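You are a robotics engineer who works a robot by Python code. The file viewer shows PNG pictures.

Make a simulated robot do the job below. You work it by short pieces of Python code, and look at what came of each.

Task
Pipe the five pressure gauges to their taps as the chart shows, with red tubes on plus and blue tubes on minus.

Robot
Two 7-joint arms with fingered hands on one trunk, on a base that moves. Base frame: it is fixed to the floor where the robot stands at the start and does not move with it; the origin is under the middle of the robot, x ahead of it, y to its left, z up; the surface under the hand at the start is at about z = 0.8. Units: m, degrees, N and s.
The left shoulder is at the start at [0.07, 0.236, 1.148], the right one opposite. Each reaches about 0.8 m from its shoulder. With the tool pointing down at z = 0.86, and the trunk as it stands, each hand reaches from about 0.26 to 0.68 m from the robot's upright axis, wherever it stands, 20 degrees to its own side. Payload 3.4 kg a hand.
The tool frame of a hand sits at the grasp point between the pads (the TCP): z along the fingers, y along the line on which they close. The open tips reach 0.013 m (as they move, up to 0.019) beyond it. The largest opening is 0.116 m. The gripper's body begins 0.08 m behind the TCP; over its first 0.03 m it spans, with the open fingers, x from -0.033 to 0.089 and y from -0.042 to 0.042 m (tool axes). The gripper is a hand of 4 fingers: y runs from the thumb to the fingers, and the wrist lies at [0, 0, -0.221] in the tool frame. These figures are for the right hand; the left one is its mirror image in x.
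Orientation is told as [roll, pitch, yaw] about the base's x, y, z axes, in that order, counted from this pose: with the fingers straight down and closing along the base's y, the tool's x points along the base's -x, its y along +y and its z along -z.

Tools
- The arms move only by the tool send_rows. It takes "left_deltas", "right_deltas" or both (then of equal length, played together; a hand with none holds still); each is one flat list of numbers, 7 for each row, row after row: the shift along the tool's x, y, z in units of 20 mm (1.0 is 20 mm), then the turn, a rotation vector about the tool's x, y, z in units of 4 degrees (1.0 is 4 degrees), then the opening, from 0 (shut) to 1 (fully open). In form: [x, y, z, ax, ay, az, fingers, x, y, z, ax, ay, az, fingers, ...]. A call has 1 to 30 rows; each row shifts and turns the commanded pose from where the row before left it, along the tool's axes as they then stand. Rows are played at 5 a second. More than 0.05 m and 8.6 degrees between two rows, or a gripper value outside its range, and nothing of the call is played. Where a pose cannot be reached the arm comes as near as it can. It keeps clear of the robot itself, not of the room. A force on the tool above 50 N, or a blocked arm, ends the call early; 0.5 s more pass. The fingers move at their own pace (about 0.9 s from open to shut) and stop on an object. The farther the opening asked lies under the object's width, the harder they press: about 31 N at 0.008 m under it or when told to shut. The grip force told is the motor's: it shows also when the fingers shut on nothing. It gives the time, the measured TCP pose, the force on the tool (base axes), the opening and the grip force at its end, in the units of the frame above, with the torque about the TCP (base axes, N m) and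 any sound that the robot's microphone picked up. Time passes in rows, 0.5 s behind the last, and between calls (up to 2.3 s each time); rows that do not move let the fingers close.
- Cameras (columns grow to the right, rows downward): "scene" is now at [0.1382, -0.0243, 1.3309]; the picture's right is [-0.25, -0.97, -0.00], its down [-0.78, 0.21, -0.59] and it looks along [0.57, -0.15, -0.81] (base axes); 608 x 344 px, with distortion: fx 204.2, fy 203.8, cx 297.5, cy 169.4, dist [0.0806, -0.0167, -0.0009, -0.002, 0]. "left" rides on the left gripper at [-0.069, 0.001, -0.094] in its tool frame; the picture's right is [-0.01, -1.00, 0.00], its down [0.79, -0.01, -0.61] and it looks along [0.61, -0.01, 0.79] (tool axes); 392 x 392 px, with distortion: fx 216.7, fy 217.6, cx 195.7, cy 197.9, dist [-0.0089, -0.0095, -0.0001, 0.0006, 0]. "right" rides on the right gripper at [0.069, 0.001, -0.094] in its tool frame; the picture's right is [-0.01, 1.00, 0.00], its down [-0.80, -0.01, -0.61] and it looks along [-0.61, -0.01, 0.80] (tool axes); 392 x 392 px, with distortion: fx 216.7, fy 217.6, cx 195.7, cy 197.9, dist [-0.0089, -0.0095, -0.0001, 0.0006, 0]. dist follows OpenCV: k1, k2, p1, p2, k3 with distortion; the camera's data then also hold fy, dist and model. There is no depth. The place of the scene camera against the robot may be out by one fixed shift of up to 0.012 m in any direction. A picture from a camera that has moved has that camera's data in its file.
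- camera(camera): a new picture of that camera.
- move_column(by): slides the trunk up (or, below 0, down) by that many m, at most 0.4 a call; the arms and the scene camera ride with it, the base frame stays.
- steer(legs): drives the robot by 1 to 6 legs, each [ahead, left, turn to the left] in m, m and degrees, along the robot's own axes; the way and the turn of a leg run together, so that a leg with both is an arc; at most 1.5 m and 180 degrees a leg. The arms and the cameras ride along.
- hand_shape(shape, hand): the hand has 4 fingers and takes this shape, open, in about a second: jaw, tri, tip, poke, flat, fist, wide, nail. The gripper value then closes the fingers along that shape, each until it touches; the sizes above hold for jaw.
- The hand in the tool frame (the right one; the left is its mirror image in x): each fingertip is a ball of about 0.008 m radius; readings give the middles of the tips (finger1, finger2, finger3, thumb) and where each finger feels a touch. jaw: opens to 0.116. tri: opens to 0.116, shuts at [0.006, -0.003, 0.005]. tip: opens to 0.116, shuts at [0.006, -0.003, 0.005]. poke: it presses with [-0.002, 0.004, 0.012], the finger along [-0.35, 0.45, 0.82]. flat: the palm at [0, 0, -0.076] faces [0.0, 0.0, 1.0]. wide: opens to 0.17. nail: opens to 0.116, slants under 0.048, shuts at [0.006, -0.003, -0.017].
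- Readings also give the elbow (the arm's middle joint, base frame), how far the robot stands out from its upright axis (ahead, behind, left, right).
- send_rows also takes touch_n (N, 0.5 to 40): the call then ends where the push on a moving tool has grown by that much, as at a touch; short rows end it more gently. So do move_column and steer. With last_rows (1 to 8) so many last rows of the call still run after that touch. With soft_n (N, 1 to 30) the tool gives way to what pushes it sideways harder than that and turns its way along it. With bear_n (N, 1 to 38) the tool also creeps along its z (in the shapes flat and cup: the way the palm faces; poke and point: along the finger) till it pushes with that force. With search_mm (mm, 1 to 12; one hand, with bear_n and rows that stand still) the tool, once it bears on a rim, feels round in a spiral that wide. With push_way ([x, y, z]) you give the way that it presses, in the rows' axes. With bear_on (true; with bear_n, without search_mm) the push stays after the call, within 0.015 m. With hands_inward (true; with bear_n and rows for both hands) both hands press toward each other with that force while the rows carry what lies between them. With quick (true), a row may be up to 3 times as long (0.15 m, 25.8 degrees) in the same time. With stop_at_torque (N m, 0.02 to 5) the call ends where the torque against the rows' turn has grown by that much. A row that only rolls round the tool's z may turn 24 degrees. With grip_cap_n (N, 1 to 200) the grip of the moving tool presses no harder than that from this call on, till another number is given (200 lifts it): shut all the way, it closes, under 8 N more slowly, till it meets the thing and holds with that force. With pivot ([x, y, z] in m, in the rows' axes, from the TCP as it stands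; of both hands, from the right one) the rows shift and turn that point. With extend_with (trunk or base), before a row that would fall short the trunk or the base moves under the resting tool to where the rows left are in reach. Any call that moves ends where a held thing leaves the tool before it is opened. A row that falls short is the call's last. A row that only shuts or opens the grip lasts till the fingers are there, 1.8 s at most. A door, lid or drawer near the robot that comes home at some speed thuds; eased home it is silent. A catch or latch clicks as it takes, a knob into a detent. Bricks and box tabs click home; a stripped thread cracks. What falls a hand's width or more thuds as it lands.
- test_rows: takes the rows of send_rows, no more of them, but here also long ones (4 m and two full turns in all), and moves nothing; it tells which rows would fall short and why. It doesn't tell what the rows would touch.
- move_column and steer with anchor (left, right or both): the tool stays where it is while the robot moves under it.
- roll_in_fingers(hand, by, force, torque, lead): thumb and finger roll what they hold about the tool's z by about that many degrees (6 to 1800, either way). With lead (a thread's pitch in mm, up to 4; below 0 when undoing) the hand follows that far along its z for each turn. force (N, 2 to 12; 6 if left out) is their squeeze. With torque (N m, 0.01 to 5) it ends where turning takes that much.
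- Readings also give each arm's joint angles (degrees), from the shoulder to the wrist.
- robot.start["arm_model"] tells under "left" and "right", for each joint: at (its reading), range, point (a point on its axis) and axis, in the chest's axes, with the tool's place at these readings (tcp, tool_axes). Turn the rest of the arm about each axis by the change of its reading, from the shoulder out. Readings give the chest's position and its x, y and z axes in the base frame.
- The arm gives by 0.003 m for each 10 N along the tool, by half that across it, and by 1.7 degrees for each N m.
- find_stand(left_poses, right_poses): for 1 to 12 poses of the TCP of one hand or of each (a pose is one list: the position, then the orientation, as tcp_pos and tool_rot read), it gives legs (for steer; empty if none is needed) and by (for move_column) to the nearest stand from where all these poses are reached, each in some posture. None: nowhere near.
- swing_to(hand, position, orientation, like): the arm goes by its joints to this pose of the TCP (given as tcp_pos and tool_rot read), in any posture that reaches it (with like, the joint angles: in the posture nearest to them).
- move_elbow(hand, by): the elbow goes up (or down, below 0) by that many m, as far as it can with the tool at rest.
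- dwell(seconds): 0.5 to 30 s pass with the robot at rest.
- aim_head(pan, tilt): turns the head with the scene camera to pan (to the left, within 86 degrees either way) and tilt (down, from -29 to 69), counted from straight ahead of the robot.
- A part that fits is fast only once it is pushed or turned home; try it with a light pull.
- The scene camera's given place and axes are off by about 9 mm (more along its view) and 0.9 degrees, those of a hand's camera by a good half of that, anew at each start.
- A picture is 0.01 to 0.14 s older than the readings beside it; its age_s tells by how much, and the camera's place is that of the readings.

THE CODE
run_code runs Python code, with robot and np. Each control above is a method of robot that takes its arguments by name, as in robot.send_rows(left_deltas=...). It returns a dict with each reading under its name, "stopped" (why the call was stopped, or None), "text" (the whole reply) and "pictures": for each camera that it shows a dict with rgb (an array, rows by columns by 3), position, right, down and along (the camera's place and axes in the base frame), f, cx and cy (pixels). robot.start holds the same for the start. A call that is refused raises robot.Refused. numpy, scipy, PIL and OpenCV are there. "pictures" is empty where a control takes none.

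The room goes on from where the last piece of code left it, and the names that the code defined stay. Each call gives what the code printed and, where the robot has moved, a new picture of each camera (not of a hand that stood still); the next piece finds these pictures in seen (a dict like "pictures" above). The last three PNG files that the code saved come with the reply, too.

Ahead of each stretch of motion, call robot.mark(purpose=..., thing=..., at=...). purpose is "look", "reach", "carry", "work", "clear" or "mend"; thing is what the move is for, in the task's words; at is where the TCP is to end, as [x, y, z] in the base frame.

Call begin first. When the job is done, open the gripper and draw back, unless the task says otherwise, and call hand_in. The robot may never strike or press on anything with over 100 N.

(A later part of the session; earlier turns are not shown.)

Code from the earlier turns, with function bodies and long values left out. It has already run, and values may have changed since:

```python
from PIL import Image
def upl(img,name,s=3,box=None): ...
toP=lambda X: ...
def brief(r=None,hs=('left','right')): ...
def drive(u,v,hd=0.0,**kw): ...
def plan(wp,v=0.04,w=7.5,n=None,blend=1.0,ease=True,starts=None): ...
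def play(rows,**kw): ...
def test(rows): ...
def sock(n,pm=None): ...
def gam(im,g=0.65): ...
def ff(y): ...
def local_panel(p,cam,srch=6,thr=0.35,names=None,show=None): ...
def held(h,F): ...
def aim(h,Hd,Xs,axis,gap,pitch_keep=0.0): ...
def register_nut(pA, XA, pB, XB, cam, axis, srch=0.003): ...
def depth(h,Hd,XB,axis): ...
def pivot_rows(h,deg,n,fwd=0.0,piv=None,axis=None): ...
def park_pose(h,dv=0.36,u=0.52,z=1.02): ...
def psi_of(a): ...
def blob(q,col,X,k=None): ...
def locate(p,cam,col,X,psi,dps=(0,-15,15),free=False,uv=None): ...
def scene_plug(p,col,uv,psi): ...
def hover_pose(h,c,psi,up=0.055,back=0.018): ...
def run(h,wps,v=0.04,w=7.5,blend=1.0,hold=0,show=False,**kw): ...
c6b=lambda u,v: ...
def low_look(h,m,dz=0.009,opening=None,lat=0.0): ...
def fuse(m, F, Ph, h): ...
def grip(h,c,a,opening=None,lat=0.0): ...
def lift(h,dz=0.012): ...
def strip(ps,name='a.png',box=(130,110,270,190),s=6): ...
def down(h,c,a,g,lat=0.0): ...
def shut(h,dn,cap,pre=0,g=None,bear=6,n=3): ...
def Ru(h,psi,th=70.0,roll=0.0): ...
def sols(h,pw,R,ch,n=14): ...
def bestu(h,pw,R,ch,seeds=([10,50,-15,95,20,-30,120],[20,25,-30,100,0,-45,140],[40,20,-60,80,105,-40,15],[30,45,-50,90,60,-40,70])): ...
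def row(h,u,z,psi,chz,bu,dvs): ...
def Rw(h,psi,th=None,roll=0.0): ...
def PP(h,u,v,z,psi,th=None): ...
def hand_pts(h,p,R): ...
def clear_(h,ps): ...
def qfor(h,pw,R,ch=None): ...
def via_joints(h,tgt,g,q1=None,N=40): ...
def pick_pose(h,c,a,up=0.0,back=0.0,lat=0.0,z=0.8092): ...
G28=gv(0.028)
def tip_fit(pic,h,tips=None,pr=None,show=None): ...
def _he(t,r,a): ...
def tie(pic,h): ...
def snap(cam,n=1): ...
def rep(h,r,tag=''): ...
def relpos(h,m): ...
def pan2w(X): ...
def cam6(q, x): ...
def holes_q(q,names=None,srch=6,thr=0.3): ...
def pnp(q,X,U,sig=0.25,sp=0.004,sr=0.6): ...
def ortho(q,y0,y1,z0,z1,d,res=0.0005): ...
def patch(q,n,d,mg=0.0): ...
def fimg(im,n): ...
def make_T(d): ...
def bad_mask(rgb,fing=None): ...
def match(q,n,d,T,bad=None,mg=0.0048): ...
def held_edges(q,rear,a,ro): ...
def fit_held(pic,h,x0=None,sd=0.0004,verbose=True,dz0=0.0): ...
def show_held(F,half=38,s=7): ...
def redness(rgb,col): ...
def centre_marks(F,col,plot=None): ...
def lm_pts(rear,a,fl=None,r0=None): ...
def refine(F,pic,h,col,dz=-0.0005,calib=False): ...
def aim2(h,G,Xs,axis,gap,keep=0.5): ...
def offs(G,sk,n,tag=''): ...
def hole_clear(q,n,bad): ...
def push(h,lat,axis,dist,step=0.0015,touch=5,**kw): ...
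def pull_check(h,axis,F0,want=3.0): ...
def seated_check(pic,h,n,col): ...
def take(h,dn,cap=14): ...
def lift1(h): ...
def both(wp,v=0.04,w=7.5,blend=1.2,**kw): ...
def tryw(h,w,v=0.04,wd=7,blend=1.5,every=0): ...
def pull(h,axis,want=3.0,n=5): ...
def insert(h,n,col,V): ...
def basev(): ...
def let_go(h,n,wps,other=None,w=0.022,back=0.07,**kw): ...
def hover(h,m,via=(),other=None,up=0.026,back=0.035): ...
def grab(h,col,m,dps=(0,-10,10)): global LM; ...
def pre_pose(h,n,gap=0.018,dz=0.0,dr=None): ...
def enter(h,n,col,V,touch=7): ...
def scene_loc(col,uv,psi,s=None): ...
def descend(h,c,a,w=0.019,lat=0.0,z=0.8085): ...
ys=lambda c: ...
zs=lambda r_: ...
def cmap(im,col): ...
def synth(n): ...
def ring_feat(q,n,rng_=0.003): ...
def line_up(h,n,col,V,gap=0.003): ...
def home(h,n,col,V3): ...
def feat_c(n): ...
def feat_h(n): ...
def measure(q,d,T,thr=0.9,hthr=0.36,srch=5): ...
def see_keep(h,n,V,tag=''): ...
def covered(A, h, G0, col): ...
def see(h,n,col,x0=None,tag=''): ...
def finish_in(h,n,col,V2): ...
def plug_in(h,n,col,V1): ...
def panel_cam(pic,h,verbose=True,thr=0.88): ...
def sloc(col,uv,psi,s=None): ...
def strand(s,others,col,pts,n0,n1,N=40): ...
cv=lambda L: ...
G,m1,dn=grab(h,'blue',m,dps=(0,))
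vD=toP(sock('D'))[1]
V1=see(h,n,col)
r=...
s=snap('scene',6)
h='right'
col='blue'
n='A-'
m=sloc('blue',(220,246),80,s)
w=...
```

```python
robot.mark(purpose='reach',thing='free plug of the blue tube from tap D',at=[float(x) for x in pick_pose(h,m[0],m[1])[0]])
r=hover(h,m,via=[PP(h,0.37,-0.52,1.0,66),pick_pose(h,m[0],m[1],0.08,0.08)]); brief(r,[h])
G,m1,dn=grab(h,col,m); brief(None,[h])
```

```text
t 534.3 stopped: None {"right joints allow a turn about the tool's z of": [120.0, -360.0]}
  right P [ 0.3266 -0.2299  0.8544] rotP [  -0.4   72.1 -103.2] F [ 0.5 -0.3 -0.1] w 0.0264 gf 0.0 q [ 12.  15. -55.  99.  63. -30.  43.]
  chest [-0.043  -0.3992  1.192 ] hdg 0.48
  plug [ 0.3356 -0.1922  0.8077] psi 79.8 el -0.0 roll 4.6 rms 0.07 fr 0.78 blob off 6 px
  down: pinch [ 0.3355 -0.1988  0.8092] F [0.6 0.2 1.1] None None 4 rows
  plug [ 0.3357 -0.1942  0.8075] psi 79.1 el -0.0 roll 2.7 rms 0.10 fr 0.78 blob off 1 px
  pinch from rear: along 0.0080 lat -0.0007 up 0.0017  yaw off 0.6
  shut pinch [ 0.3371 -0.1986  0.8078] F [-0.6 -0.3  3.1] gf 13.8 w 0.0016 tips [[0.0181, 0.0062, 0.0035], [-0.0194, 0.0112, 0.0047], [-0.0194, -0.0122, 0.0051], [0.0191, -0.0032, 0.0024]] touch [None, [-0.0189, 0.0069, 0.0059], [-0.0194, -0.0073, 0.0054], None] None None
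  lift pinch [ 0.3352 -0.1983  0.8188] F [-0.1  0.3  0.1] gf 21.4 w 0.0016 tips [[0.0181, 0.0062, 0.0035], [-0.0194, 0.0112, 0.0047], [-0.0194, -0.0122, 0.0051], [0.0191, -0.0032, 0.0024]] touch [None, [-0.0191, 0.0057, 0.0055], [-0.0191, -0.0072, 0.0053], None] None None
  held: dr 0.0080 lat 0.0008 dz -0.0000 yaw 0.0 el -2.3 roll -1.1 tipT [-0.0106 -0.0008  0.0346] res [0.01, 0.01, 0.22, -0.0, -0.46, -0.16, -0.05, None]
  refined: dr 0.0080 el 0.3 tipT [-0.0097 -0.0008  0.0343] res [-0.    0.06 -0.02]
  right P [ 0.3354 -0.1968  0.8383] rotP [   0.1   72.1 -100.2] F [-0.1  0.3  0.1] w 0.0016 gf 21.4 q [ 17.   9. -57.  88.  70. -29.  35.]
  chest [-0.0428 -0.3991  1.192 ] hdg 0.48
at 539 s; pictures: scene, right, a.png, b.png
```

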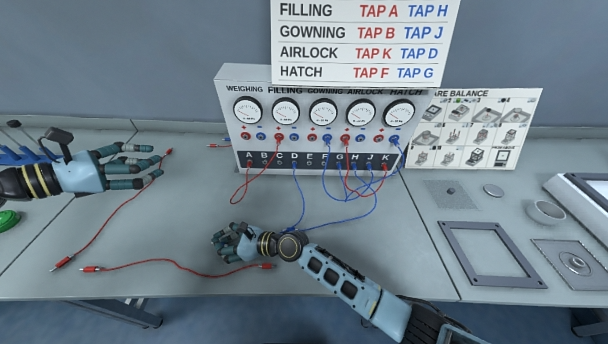

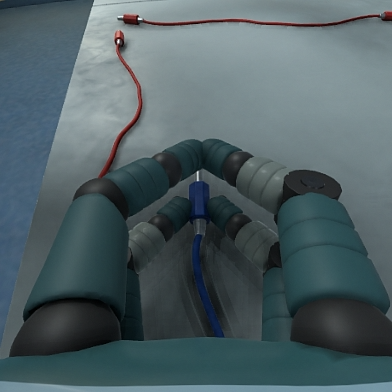

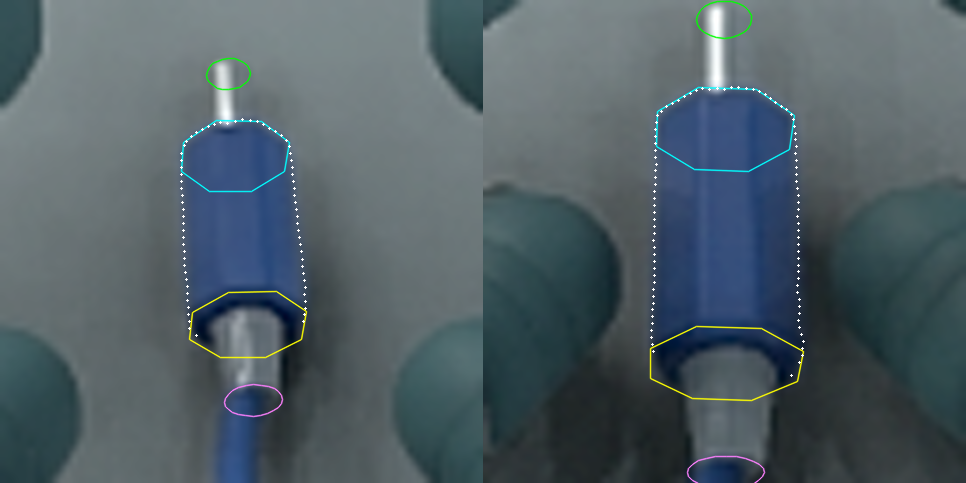

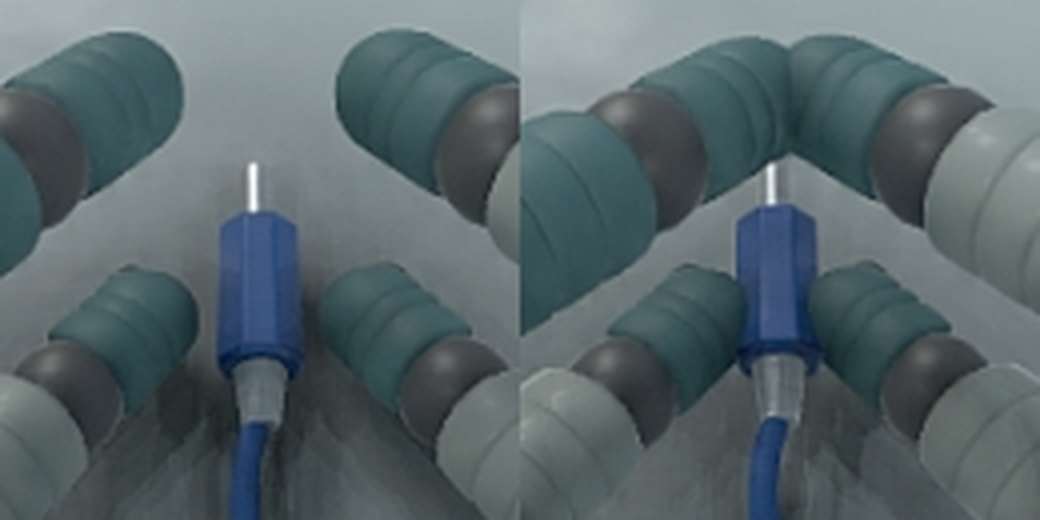

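```python
vA=toP(sock(n))[1]
robot.mark(purpose='carry',thing='blue tube to the AIRLOCK minus port',at=[float(x) for x in pre_pose(h,n,0.018,-0.002,G['dr'])[0]])
w=[(*PP(h,0.35,-0.23,0.90,76),0),(*PP(h,0.40,-0.42,1.0,62),0),(*PP(h,0.44,-0.60,1.02,32),0),(*PP(h,0.52,vA-0.003,1.0,4),0),(*pre_pose(h,n,0.018,-0.002,G['dr']),0)]
rows=tryw(h,w,every=4,v=0.035)
assert 'every row' in test(rows)['text']
r=play(rows); brief(r,[h])
s=snap('scene',3); upl(gam(s['rgb']),'a.png',6,box=(180,110,430,290))
V1=see(h,n,col); Image.fromarray(show_held(V1['F'])).save('b.png')
```

```text
0 [ 0.337 -0.201  0.849] [ 18.  10. -58.  90.  68. -29.  39.] e 0.000 0.0 wr [ 0.3  -0.41  0.92] el [ 0.13 -0.66  0.94]
    4 [ 0.362 -0.273  0.943] [ 19.  23. -51. 114.  54. -37.  66.] e 0.000 0.0 wr [ 0.3  -0.47  1.01] el [ 0.13 -0.72  0.95]
    8 [ 0.393 -0.391  1.004] [ 16.  42. -35. 128.  63. -38.  73.] e 0.000 0.0 wr [ 0.3  -0.58  1.07] el [ 0.11 -0.8   0.99]
    12 [ 0.424 -0.52   1.031] [ -5.  56.  -9. 137.  59. -33.  88.] e 0.000 0.0 wr [ 0.28 -0.67  1.1 ] el [ 0.04 -0.86  1.04]
    16 [ 0.473 -0.607  1.031] [ -8.  32.   3. 136.  34. -50.  95.] e 0.000 0.0 wr [ 0.28 -0.68  1.1 ] el [ 0.02 -0.78  0.96]
    20 [ 0.565 -0.617  1.011] [  8.  10.  -7. 118.  -2. -54. 103.] e 0.000 0.0 wr [ 0.35 -0.62  1.08] el [ 0.09 -0.68  0.93]
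    21 [ 0.576 -0.617  1.008] [ 10.   9.  -7. 115.  -3. -53. 104.] e 0.000 0.0 wr [ 0.37 -0.62  1.08] el [ 0.1  -0.67  0.93]
22 rows; end q [ 10.   9.  -7. 115.  -3. -53. 104.] max e 0.000 | every row is in reach
t 543.8 stopped: None {'right_touch': [None, [-0.0191, 0.0058, 0.0052], [-0.0187, -0.0066, 0.0045], None], "right joints allow a turn about the tool's z of": [50.0, -360.0]}
  right P [ 0.5774 -0.6156  1.0125] rotP [  -0.2   72.  -179.8] F [ 0.3 -0.4  0.3] w 0.0016 gf 22.5 q [ 11.  13. -10. 116.  -3. -54. 109.]
  chest [-0.0424 -0.3994  1.1919] hdg 0.48
  refined: dr 0.0080 el 2.4 tipT [-0.0086 -0.0007  0.034 ] res [-0.02  0.12 -0.03]
  panel fit [ 1.8 -0.8 -0.5] [-0.01  0.17 -0.17] tG- rG- tA+ rA+ tA- rA- tH+ rH+ tH- rH- tE hH+ | off: {}
   tip from mouth: depth -16.5 left 1.3 up 3.3 mm; yaw 0.4 el 2.4
at 544 s; pictures: scene, right, a.png, b.png
```

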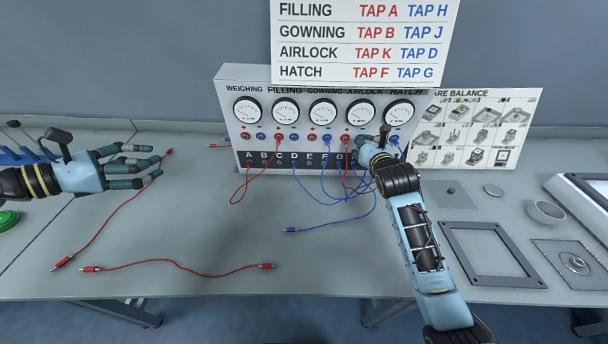

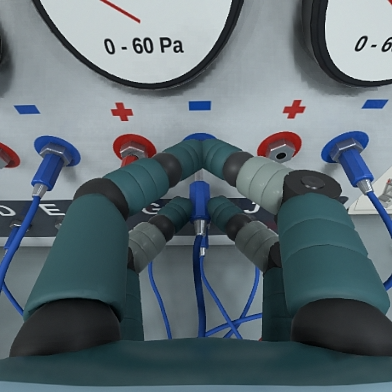

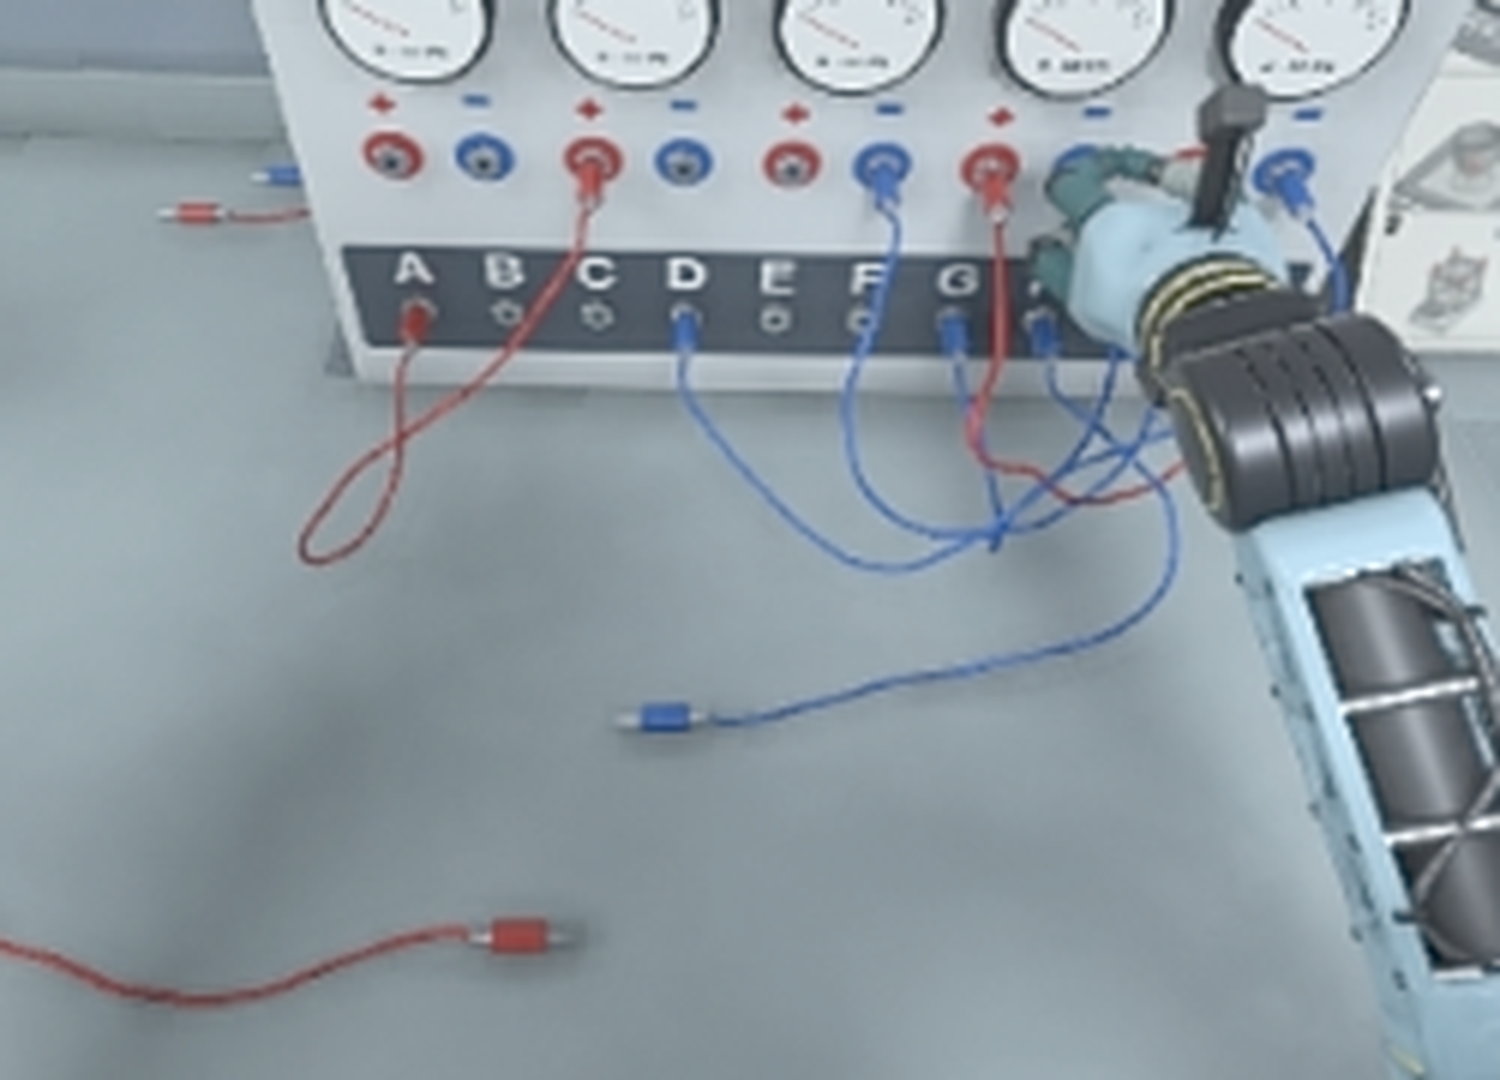

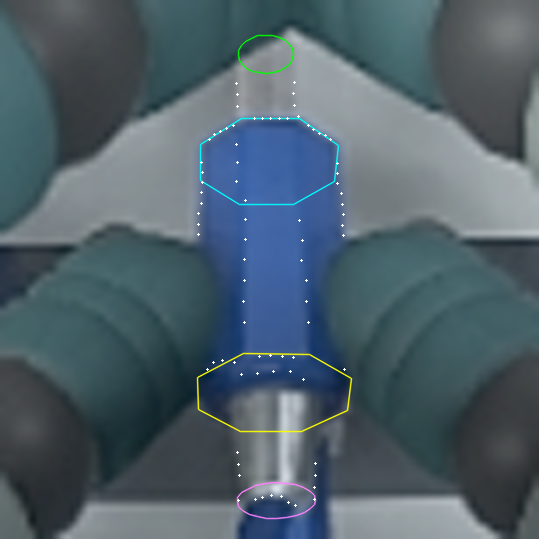

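```python
robot.mark(purpose='work',thing='blue tube plug into the AIRLOCK minus port',at=[float(x) for x in pre_pose(h,n,-0.012,0,G['dr'])[0]])
ok,Vs=plug_in(h,n,col,V1)
```

```text
refined: dr 0.0080 el 1.3 tipT [-0.0085 -0.0006  0.0339] res [-0.01  0.13 -0.04]
  panel fit [ 1.5 -1.6 -0.7] [ 0.08  0.29 -0.04] tG- rG- tA+ rA+ tA- tH+ rH+ rH- tE hH+ | off: {'tE': [0.4, 0.1], 'hH+': [-1.7, 1.4]}
  lined tip from mouth: depth -3.3 left -0.3 up -0.7 mm; yaw -0.4 el 1.3
  push: moved [7.8 0.3 0.8] F [-4.8  0.1 -0.3] gf 21.1 None None
  refined: dr 0.0083 el -0.3 tipT [-0.0093 -0.0011  0.0339] res [-0.    0.1  -0.04]
  panel fit [ 1.1 -1.9 -0.6] [0.09 0.16 0.05] rG- tA+ rA+ tA- tH+ rH+ rH- | off: {}
  entered tip from mouth: depth 4.0 left 0.3 up -0.5 mm; yaw 0.9 el -0.3
  push: moved [10.8 -0.1  0.8] F [-19.1   1.9  -3.1] gf 21.9 None snap
  refined: dr 0.0092 el 2.9 tipT [-0.0077 -0.0008  0.0323] res [-0.02  0.09 -0.01]
  panel fit [ 1.1 -1.5 -1.4] [ 0.01  0.1  -0.16] rG- tA+ rA+ tH+ rH+ rH- tE | off: {}
  pushed tip from mouth: depth 13.8 left -0.1 up 1.4 mm; yaw 0.1 el 2.9
  pull: moved [-1.7 -0.2 -0.6] F [ 7.9  0.9 -0.3] None None
  refined: dr 0.0076 el 0.9 tipT [-0.0087 -0.0012  0.0343] res [-0.02  0.3  -0.1 ]
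  panel fit [ 0.4 -1.2 -1.4] [ 0.01  0.16 -0.14] rG- tA+ rA+ tH+ rH+ rH- tE | off: {}
  pulled tip from mouth: depth 13.2 left 0.2 up -0.4 mm; yaw 0.7 el 0.9
  SEATED
at 552 s; pictures: scene, right, a.png
```

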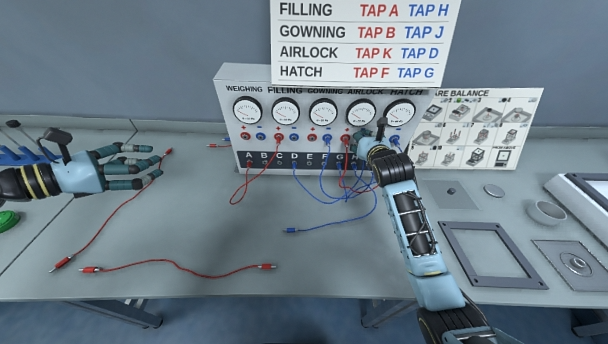

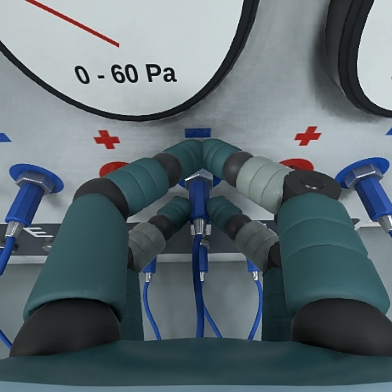

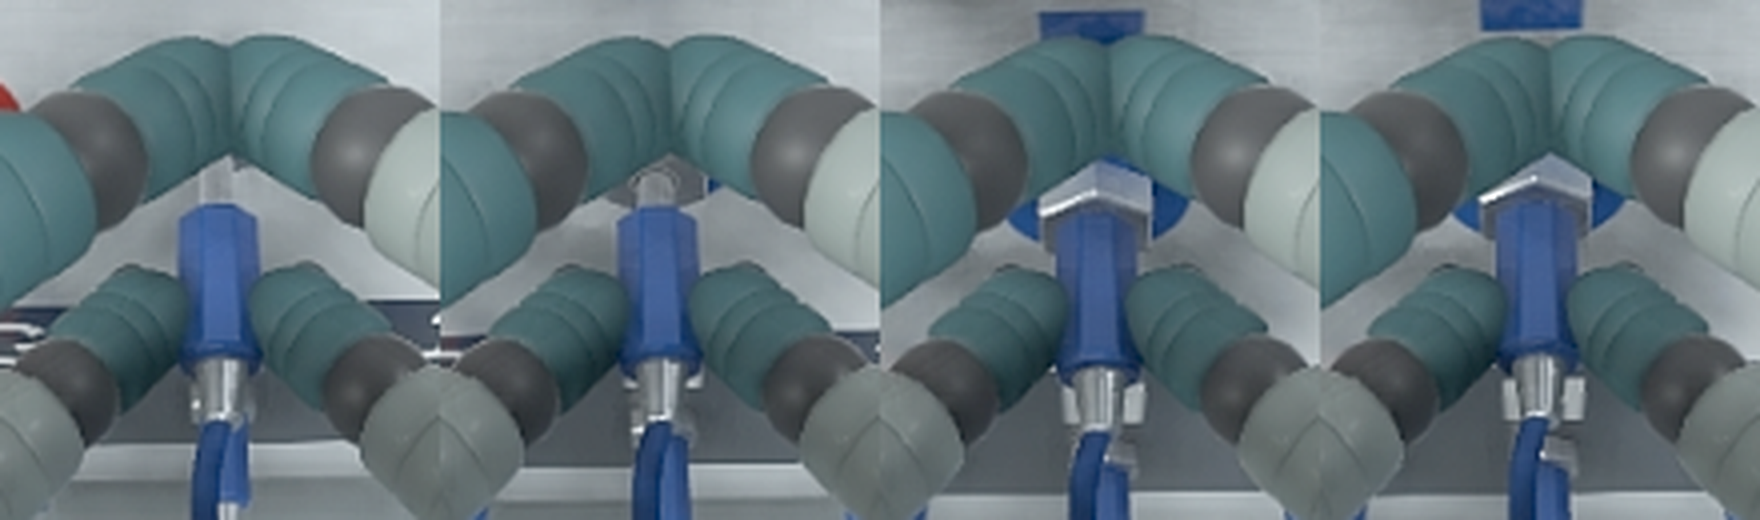

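```python
s=snap('scene',6); m=sloc('red',(266.5,266),-90,s)
wl=[(*pick_pose('left',m[0],m[1],0.09,0.10),G28),(*pick_pose('left',m[0],m[1],0.026,0.035),G28)]
rows=tryw('left',wl+[(*pick_pose('left',m[0],m[1]),G28)],every=3)
r=let_go('right',n,[(*PP('right',0.48,-0.65,1.04,15),G28),(*PP('right',0.43,-0.72,1.06,45),G28)],other={'left':wl},back=0.075)
brief(r)
s=snap('scene',6); upl(gam(s['rgb']),'a.png',6,box=(180,110,430,290))
```

```text
plug [ 0.2859 -0.3275  0.8077] psi -89.4 el -0.0 roll -0.9 rms 0.12 fr 0.73 blob off 0 px
    0 [ 0.412 -0.087  1.06 ] [-15.  42.  34. 119. 103. -67.  44.] e 0.000 0.0 wr [0.27 0.07 1.13] el [-0.    0.03  1.  ]
    3 [ 0.356 -0.149  0.999] [-18.  35.  27. 119. 107. -78.  28.] e 0.000 0.0 wr [0.27 0.04 1.07] el [-0.02  0.01  0.98]
    6 [ 0.297 -0.217  0.931] [-20.  38.  11. 116. 110. -81.  11.] e 0.000 0.0 wr [ 0.28 -0.01  1.  ] el [-0.02  0.01  0.98]
    9 [ 0.284 -0.297  0.855] [-15.  37. -10. 110. 104. -70.   2.] e 0.000 0.0 wr [ 0.28 -0.09  0.92] el [-0.01 -0.    0.97]
    11 [ 0.284 -0.33   0.829] [-11.  35. -19. 106. 102. -65.   0.] e 0.000 0.0 wr [ 0.28 -0.12  0.9 ] el [ 0.   -0.01  0.96]
12 rows; end q [-11.  35. -19. 106. 102. -65.   0.] max e 0.000 | every row is in reach
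t 557.8 stopped: None {"left joints allow a turn about the tool's z of": [170.0, -190.0], "right joints allow a turn about the tool's z of": [130.0, -220.0]}
  left P [ 0.2828 -0.2949  0.8544] rotP [ -0.4 -71.6 -89.4] F [0.1 0.4 0.1] w 0.0275 gf 0.1 q [-16.  32.  -6. 110. 100. -75.   3.]
  right P [ 0.4273 -0.7208  1.0806] rotP [   0.1   71.8 -135.3] F [-0.1  0.8 -0.1] w 0.0281 gf 0.1 q [-15.  45.  36. 119. 103. -65.  47.]
  chest [-0.0439 -0.4004  1.1933] hdg 0.48
at 558 s; pictures: scene, right, left, a.png
```

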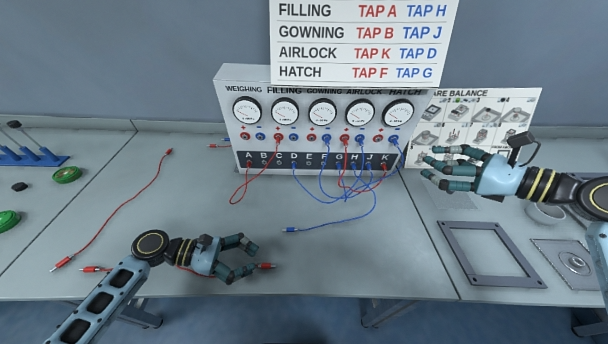

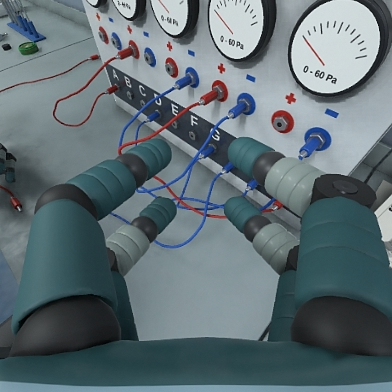

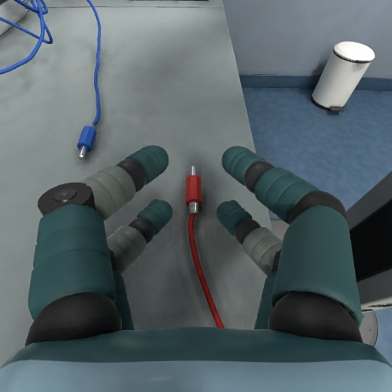

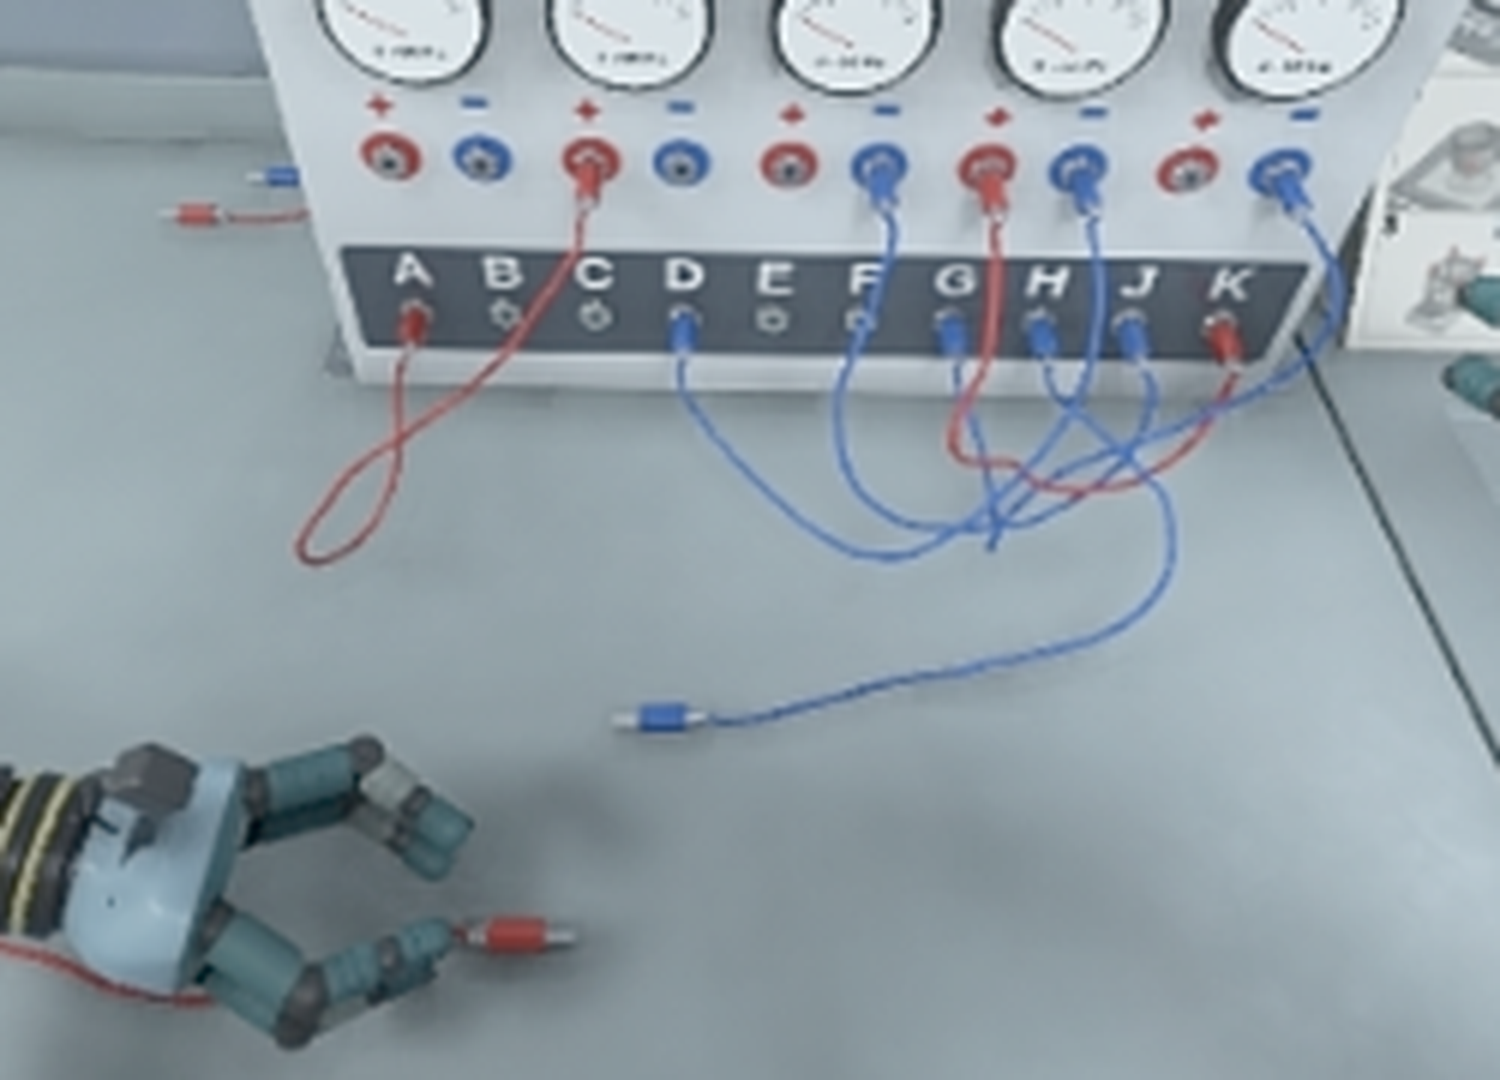

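```python
pr=snap('right',4); pl=snap('left',4)
def zp(pts,box=(180,110),k=6): return [(box[0]+(x+0.5)/k-0.5,box[1]+(y+0.5)/k-0.5) for x,y in pts]
SG=strand(s,[(pr,'right'),(pl,'left')],'blue',zp([(888,212),(888,260),(862,330),(840,400),(850,470),(900,518),(990,527),(1060,515),(1120,470),(1152,410),(1143,368)]),'G-','J')
SD=strand(s,[(pr,'right'),(pl,'left')],'blue',zp([(682,362),(690,410),(760,495),(850,552),(920,550),(1000,505),(1060,425),(1095,350),(1097,280),(1092,218)]),'D','A-')
SA=strand(s,[(pr,'right'),(pl,'left')],'red',zp([(996,222),(995,300),(985,375),(955,430),(965,462),(1015,465),(1070,490),(1150,478),(1210,425),(1233,375)]),'A+','K')
SF=strand(s,[(pr,'right'),(pl,'left')],'red',zp([(585,208),(575,265),(520,345),(440,410),(360,470),(302,540),(320,562),(375,520),(400,450),(400,390),(408,350)]),'F+','A')
h='left'; col='red'; n='F'
robot.mark(purpose='reach',thing='red tube for tap F',at=[float(x) for x in pick_pose(h,m[0],m[1])[0]])
G,m1,dn=grab(h,col,m); brief(None,[h])
```

```text
G- J len 0.427
   [[0.588, -0.507, 0.99], [0.555, -0.505, 0.983], [0.529, -0.495, 0.973], [0.509, -0.485, 0.957], [0.49, -0.481, 0.939], [0.476, -0.487, 0.915], [0.468, -0.507, 0.889], [0.473, -0.535, 0.873], [0.477, -0.566, 0.865], [0.49, -0.599, 0.854], [0.505, -0.629, 0.853], [0.531, -0.656, 0.853], [0.55, -0.671, 0.873], [0.588, -0.675, 0.876]]
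D A- len 0.446
   [[0.587, -0.399, 0.875], [0.555, -0.407, 0.862], [0.531, -0.427, 0.848], [0.509, -0.452, 0.842], [0.487, -0.478, 0.836], [0.481, -0.508, 0.836], [0.479, -0.539, 0.842], [0.485, -0.565, 0.86], [0.512, -0.593, 0.86], [0.517, -0.604, 0.896], [0.521, -0.613, 0.932], [0.534, -0.615, 0.959], [0.558, -0.617, 0.977], [0.588, -0.617, 0.99]]
A+ K len 0.421
   [[0.588, -0.567, 0.99], [0.555, -0.563, 0.988], [0.527, -0.559, 0.983], [0.504, -0.554, 0.975], [0.48, -0.544, 0.972], [0.461, -0.534, 0.963], [0.475, -0.553, 0.927], [0.488, -0.583, 0.908], [0.491, -0.609, 0.887], [0.496, -0.635, 0.883], [0.508, -0.662, 0.878], [0.523, -0.684, 0.882], [0.555, -0.71, 0.876], [0.588, -0.73, 0.876]]
F+ A len 0.423
   [[0.586, -0.347, 0.991], [0.554, -0.344, 0.981], [0.533, -0.331, 0.966], [0.519, -0.312, 0.948], [0.506, -0.29, 0.935], [0.493, -0.267, 0.922], [0.481, -0.245, 0.91], [0.47, -0.221, 0.891], [0.46, -0.201, 0.866], [0.469, -0.212, 0.835], [0.502, -0.226, 0.828], [0.529, -0.235, 0.843], [0.551, -0.234, 0.865], [0.586, -0.234, 0.875]]
  plug [ 0.284  -0.3305  0.8077] psi -88.7 el -0.0 roll 10.6 rms 0.09 fr 0.84 blob off 2 px
  down: pinch [ 0.2846 -0.3239  0.8087] F [-0.7 -0.8 -0.4] None None 4 rows
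  plug [ 0.2835 -0.329   0.8077] psi -88.6 el -0.1 roll -0.8 rms 0.19 fr 0.82 blob off 1 px
  pinch from rear: along 0.0075 lat 0.0012 up 0.0010  yaw off 0.2
  shut pinch [ 0.2844 -0.3242  0.8061] F [-0.9 -0.3  5.1] gf 14.4 w 0.0 tips [[-0.0194, 0.0075, 0.0039], [0.0195, 0.0093, 0.0053], [0.0185, -0.0133, 0.0045], [-0.0195, -0.0042, 0.0037]] touch [None, [0.0192, 0.0047, 0.0057], [0.0197, -0.0093, 0.0063], None] None None
  lift pinch [ 0.285  -0.3253  0.82  ] F [-0.2 -0.1  0.4] gf 21.5 w 0.0 tips [[-0.0189, 0.0054, 0.0041], [0.0195, 0.0093, 0.0053], [0.0183, -0.0126, 0.0048], [-0.0193, -0.0029, 0.0031]] touch [None, [0.0189, 0.0055, 0.005], [0.0191, -0.0086, 0.0052], None] None None
  held: dr 0.0051 lat -0.0011 dz -0.0033 yaw 1.2 el -1.2 roll 2.1 tipT [ 0.0123 -0.0003  0.0382] res [-0.1, 0.03, -0.13, 0.02, 0.03, -0.12, -0.23, None]
  refined: dr 0.0073 el -0.4 tipT [ 0.0098 -0.0004  0.0351] res [ 0.01 -0.27  0.09]
  left P [ 0.285  -0.3269  0.8395] rotP [  0.3 -72.  -89.2] F [-0.2 -0.1  0.4] w 0.0 gf 21.5 q [-15.  29. -11. 108.  96. -71.   2.]
  chest [-0.0432 -0.4013  1.193 ] hdg 0.48
at 562 s; pictures: scene, left, a.png, b.png
```

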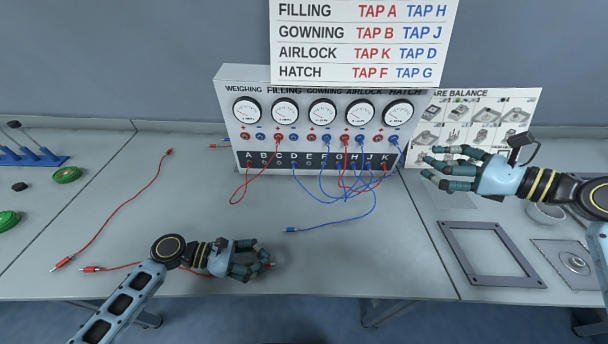

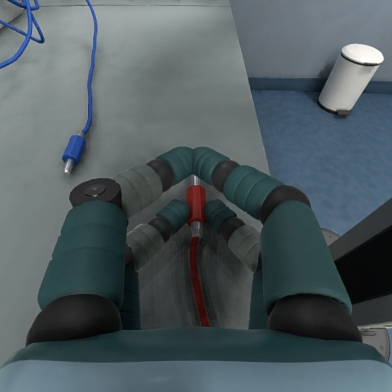

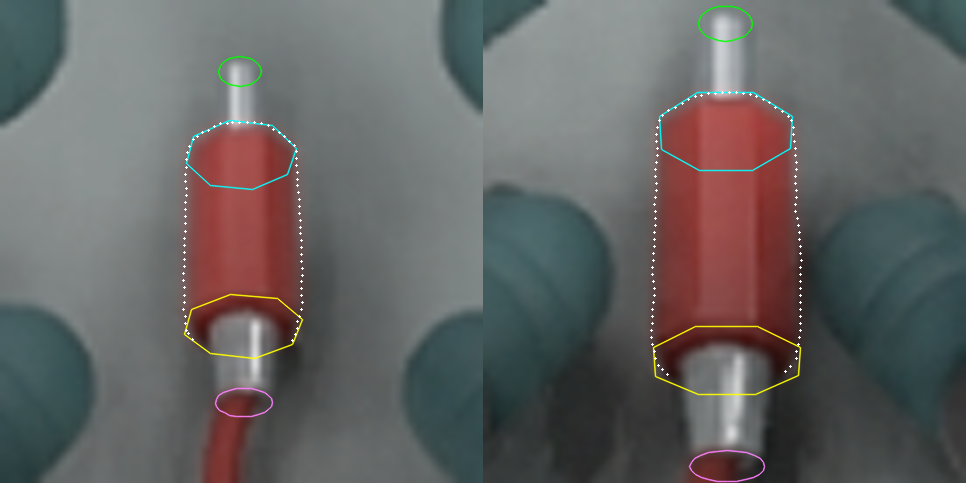

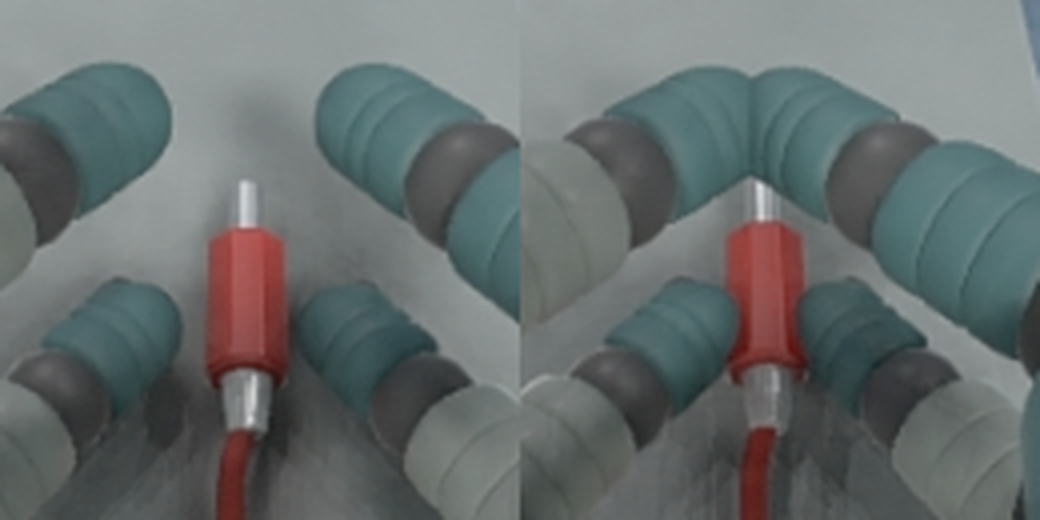

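```python
vF=toP(sock(n))[1]
robot.mark(purpose='carry',thing='red tube to tap F',at=[float(x) for x in pre_pose(h,n,0.018,-0.002,G['dr'])[0]])
w=[(*PP(h,0.30,-0.325,0.90,-86),0),(*PP(h,0.385,-0.37,1.19,-65),0)]
rows=tryw(h,w,every=3); assert 'every row' in test(rows)['text']
r=play(rows); r=drive(-0.04,-0.49); brief(r)
w=[(*PP(h,0.50,-0.425,1.04,-18),0),(*PP(h,0.555,-0.42,0.95,0),0),(*PP(h,0.562,-0.425,0.905,0),0)]
rows=tryw(h,w+[(*pre_pose(h,n,0.018,-0.002,G['dr']),0)],every=3,v=0.035)
```

```text
0 [ 0.287 -0.327  0.853] [-13.  32. -13. 110.  99. -68.   5.] e 0.000 0.0 wr [ 0.28 -0.12  0.92] el [-0.01 -0.02  0.96]
    3 [ 0.31  -0.332  0.954] [ -9.  42. -11. 125. 100. -60.  25.] e 0.000 0.0 wr [ 0.29 -0.12  1.02] el [0.02 0.01 0.98]
    6 [ 0.342 -0.349  1.062] [  8.  47. -13. 135.  93. -55.  55.] e 0.000 0.0 wr [ 0.29 -0.14  1.13] el [0.07 0.03 1.01]
    9 [ 0.374 -0.365  1.17 ] [ 37.  47. -22. 135.  85. -57.  85.] e 0.000 0.0 wr [ 0.29 -0.17  1.24] el [0.16 0.03 1.05]
    11 [ 0.386 -0.371  1.209] [ 49.  46. -27. 132.  83. -59.  94.] e 0.000 0.0 wr [ 0.3  -0.18  1.28] el [0.19 0.03 1.08]
12 rows; end q [ 49.  46. -27. 132.  83. -59.  94.] max e 0.000 | every row is in reach
t 569.3 stopped: None {'left_touch': [None, [0.0194, 0.005, 0.0048], [0.0192, -0.0082, 0.0044], None]}
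  left P [ 0.3883 -0.4547  1.2092] rotP [  0.  -72.1 -64.9] F [-0.3  0.2  0.2] w 0.0 gf 21.9 q [ 40.  30. -15. 133.  76. -74.  91.]
  right P [ 0.4302 -0.8069  1.0813] rotP [   0.2   71.8 -135.2] F [ 0.2 -1.2 -0.8] w 0.0281 gf 0.1 q [-15.  45.  36. 119. 103. -65.  47.]
  chest [-0.0386 -0.4866  1.1927] hdg 0.48
    0 [ 0.394 -0.453  1.202] [ 41.  36. -19. 134.  75. -69.  93.] e 0.000 0.0 wr [ 0.3  -0.27  1.27] el [ 0.2  -0.09  1.04]
    3 [ 0.439 -0.442  1.143] [ 33.  37. -27. 137.  45. -63. 108.] e 0.000 0.0 wr [ 0.29 -0.3   1.21] el [ 0.17 -0.09  1.02]
    6 [ 0.487 -0.429  1.078] [ 19.  19. -29. 132.   8. -67. 110.] e 0.000 0.0 wr [ 0.29 -0.34  1.15] el [ 0.13 -0.17  0.95]
    9 [ 0.538 -0.422  0.999] [ 10.   2. -30. 115. -24. -57. 118.] e 0.000 0.0 wr [ 0.33 -0.4   1.07] el [ 0.1  -0.25  0.93]
    12 [ 0.566 -0.447  0.92 ] [ 10.  -6. -31.  94. -43. -46. 134.] e 0.000 0.0 wr [ 0.36 -0.45  0.99] el [ 0.1  -0.29  0.93]
    15 [ 0.575 -0.509  0.893] [ 17. -11. -38.  78. -54. -46. 149.] e 0.000 0.0 wr [ 0.36 -0.51  0.96] el [ 0.13 -0.32  0.95]
16 rows; end q [ 17. -11. -38.  78. -54. -46. 149.] max e 0.000 | every row is in reach
at 570 s; pictures: scene, right, left
```

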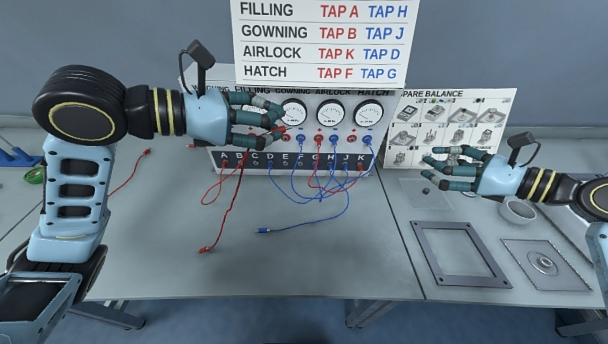

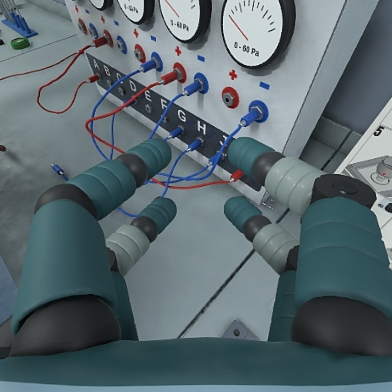

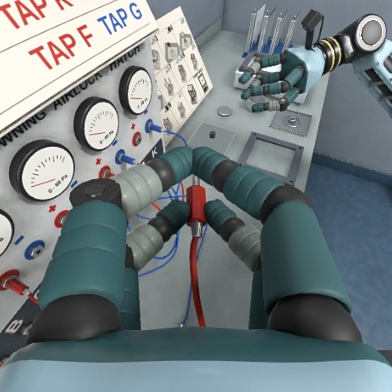

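```python
w=[(*PP(h,0.50,-0.425,1.04,-18),0),(*PP(h,0.555,-0.42,0.95,0),0),(*PP(h,0.566,-0.435,0.895,0),0)]
rows=tryw(h,w,v=0.035); r=play(rows); brief(r,[h])
s=snap('scene',3); upl(gam(s['rgb']),'a.png',6,box=(160,110,410,290))
V0=see(h,n,col); Image.fromarray(show_held(V0['F'])).save('b.png')
```

```text
14 rows; end q [  9.  -5. -30.  95. -42. -44. 133.] max e 0.000 | every row is in reach
t 573.4 stopped: None {'left_touch': [None, [0.0188, 0.0052, 0.0058], [0.0194, -0.0072, 0.0058], None], "left joints allow a turn about the tool's z of": [360.0, -40.0]}
  left P [ 0.5663 -0.4379  0.9162] rotP [  0. -72.   0.] F [-0.7 -0.7  0. ] w 0.0 gf 21.8 q [ 16.   4. -39.  96. -39. -52. 144.]
  chest [-0.0401 -0.4878  1.1934] hdg 0.48
  refined: dr 0.0070 el 1.7 tipT [0.0086 0.     0.035 ] res [-0.01 -0.02  0.02]
  panel fit [-0.  -0.8  0.5] [0.06 0.09 0.11] tC tD tE tF tG hB hC hF | off: {}
   tip from mouth: depth -25.8 left 71.2 up 22.2 mm; yaw 1.0 el 1.7
at 573 s; pictures: scene, left, a.png, b.png
```

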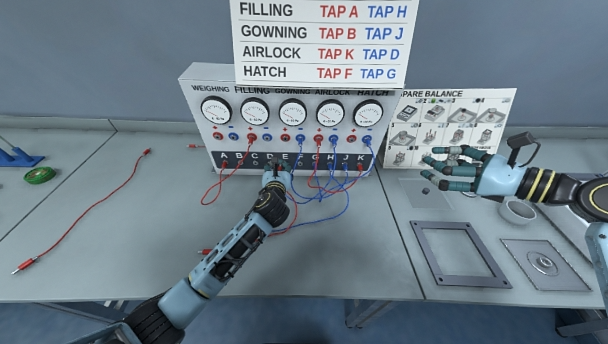

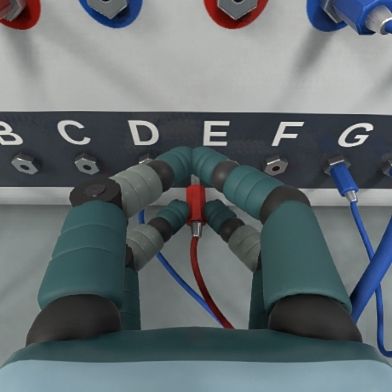

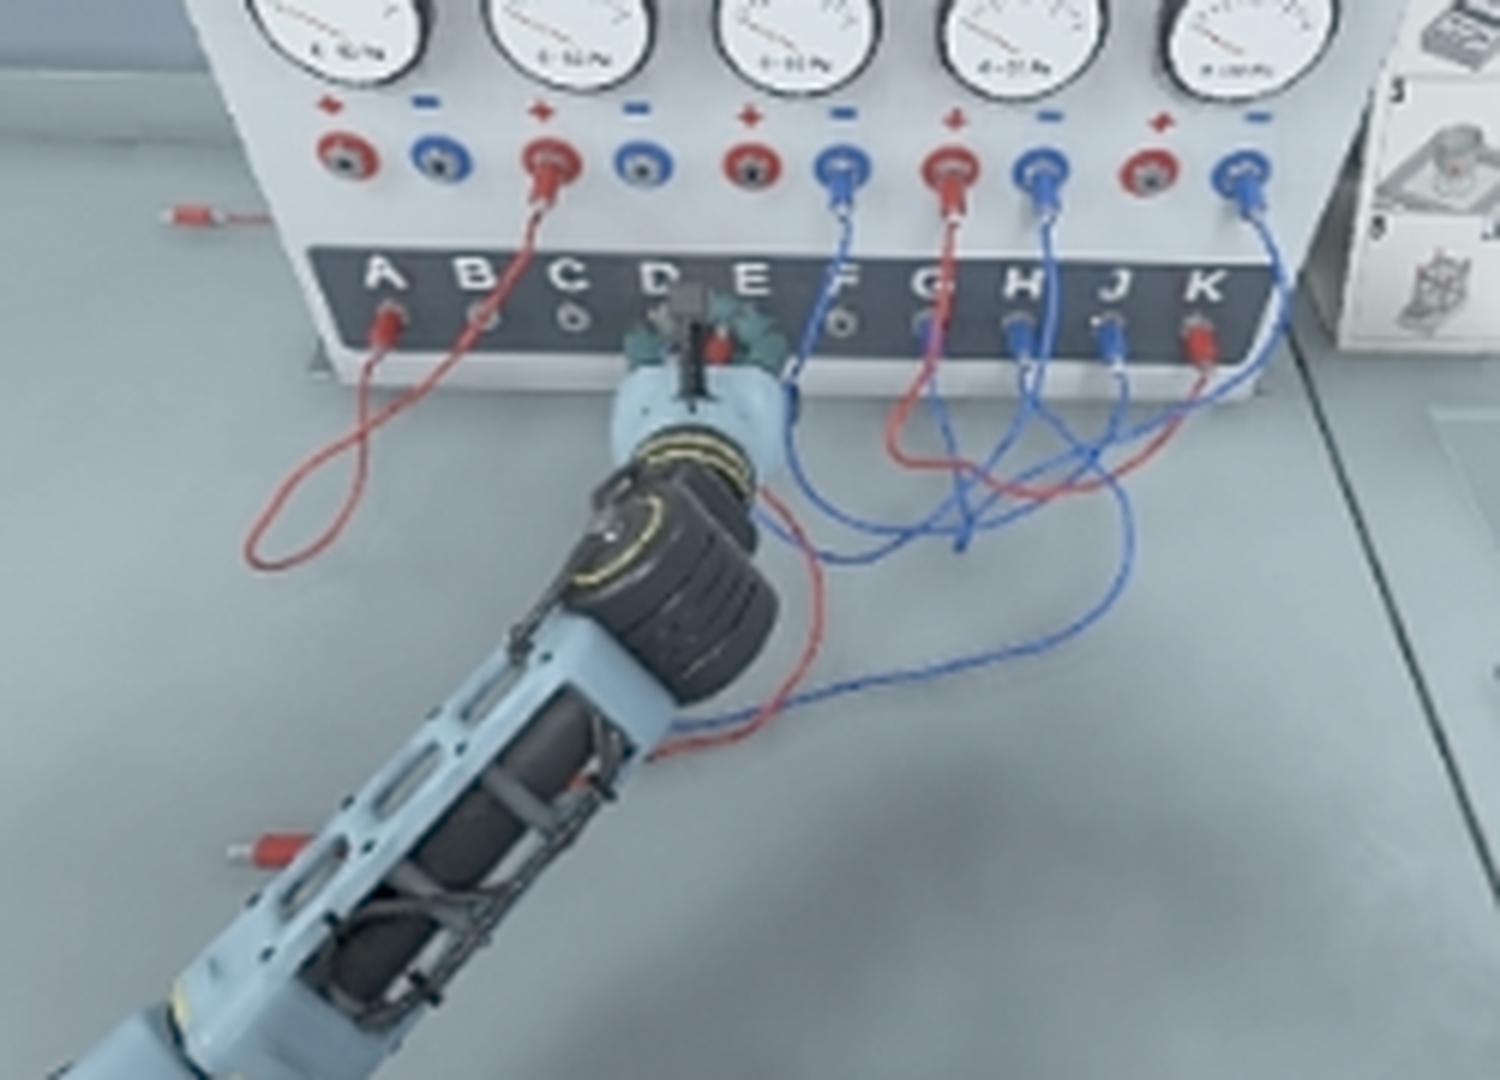

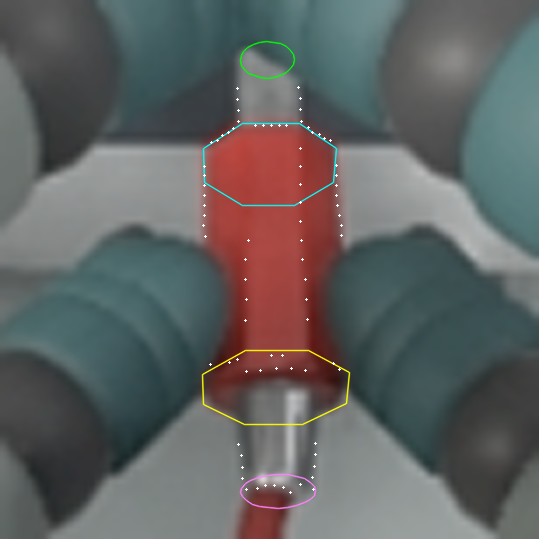

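```python
rows,ps=plan({h:[(*pre_pose(h,n,0.018,-0.002,V0['G']['dr']),0)]},v=0.02)
r=play(rows,touch_n=5); brief(r,[h])
s=snap('scene',3); upl(gam(s['rgb']),'a.png',6,box=(160,110,410,290))
V1=see(h,n,col,V0['F']['x']); Image.fromarray(show_held(V1['F'])).save('b.png')
```

```text
t 577.0 stopped: None {'left_touch': [None, [0.0195, 0.0053, 0.0048], [0.0195, -0.007, 0.0046], None], "left joints allow a turn about the tool's z of": [360.0, 0.0]}
  left P [ 0.5749 -0.5076  0.8923] rotP [ -0.  -71.9   0.1] F [0.3 0.5 0. ] w 0.0 gf 22.6 q [ 20.  -6. -43.  79. -49. -50. 153.]
  chest [-0.04   -0.4882  1.1929] hdg 0.48
  refined: dr 0.0070 el 1.5 tipT [ 0.0087 -0.0001  0.035 ] res [-0.01  0.05 -0.01]
  panel fit [-1.2 -0.7  0.8] [-0.02 -0.01 -0.05] tD tE tF tG tH hE | off: {}
   tip from mouth: depth -18.7 left 0.9 up -1.2 mm; yaw 1.0 el 1.5
at 577 s; pictures: scene, left, a.png, b.png
```

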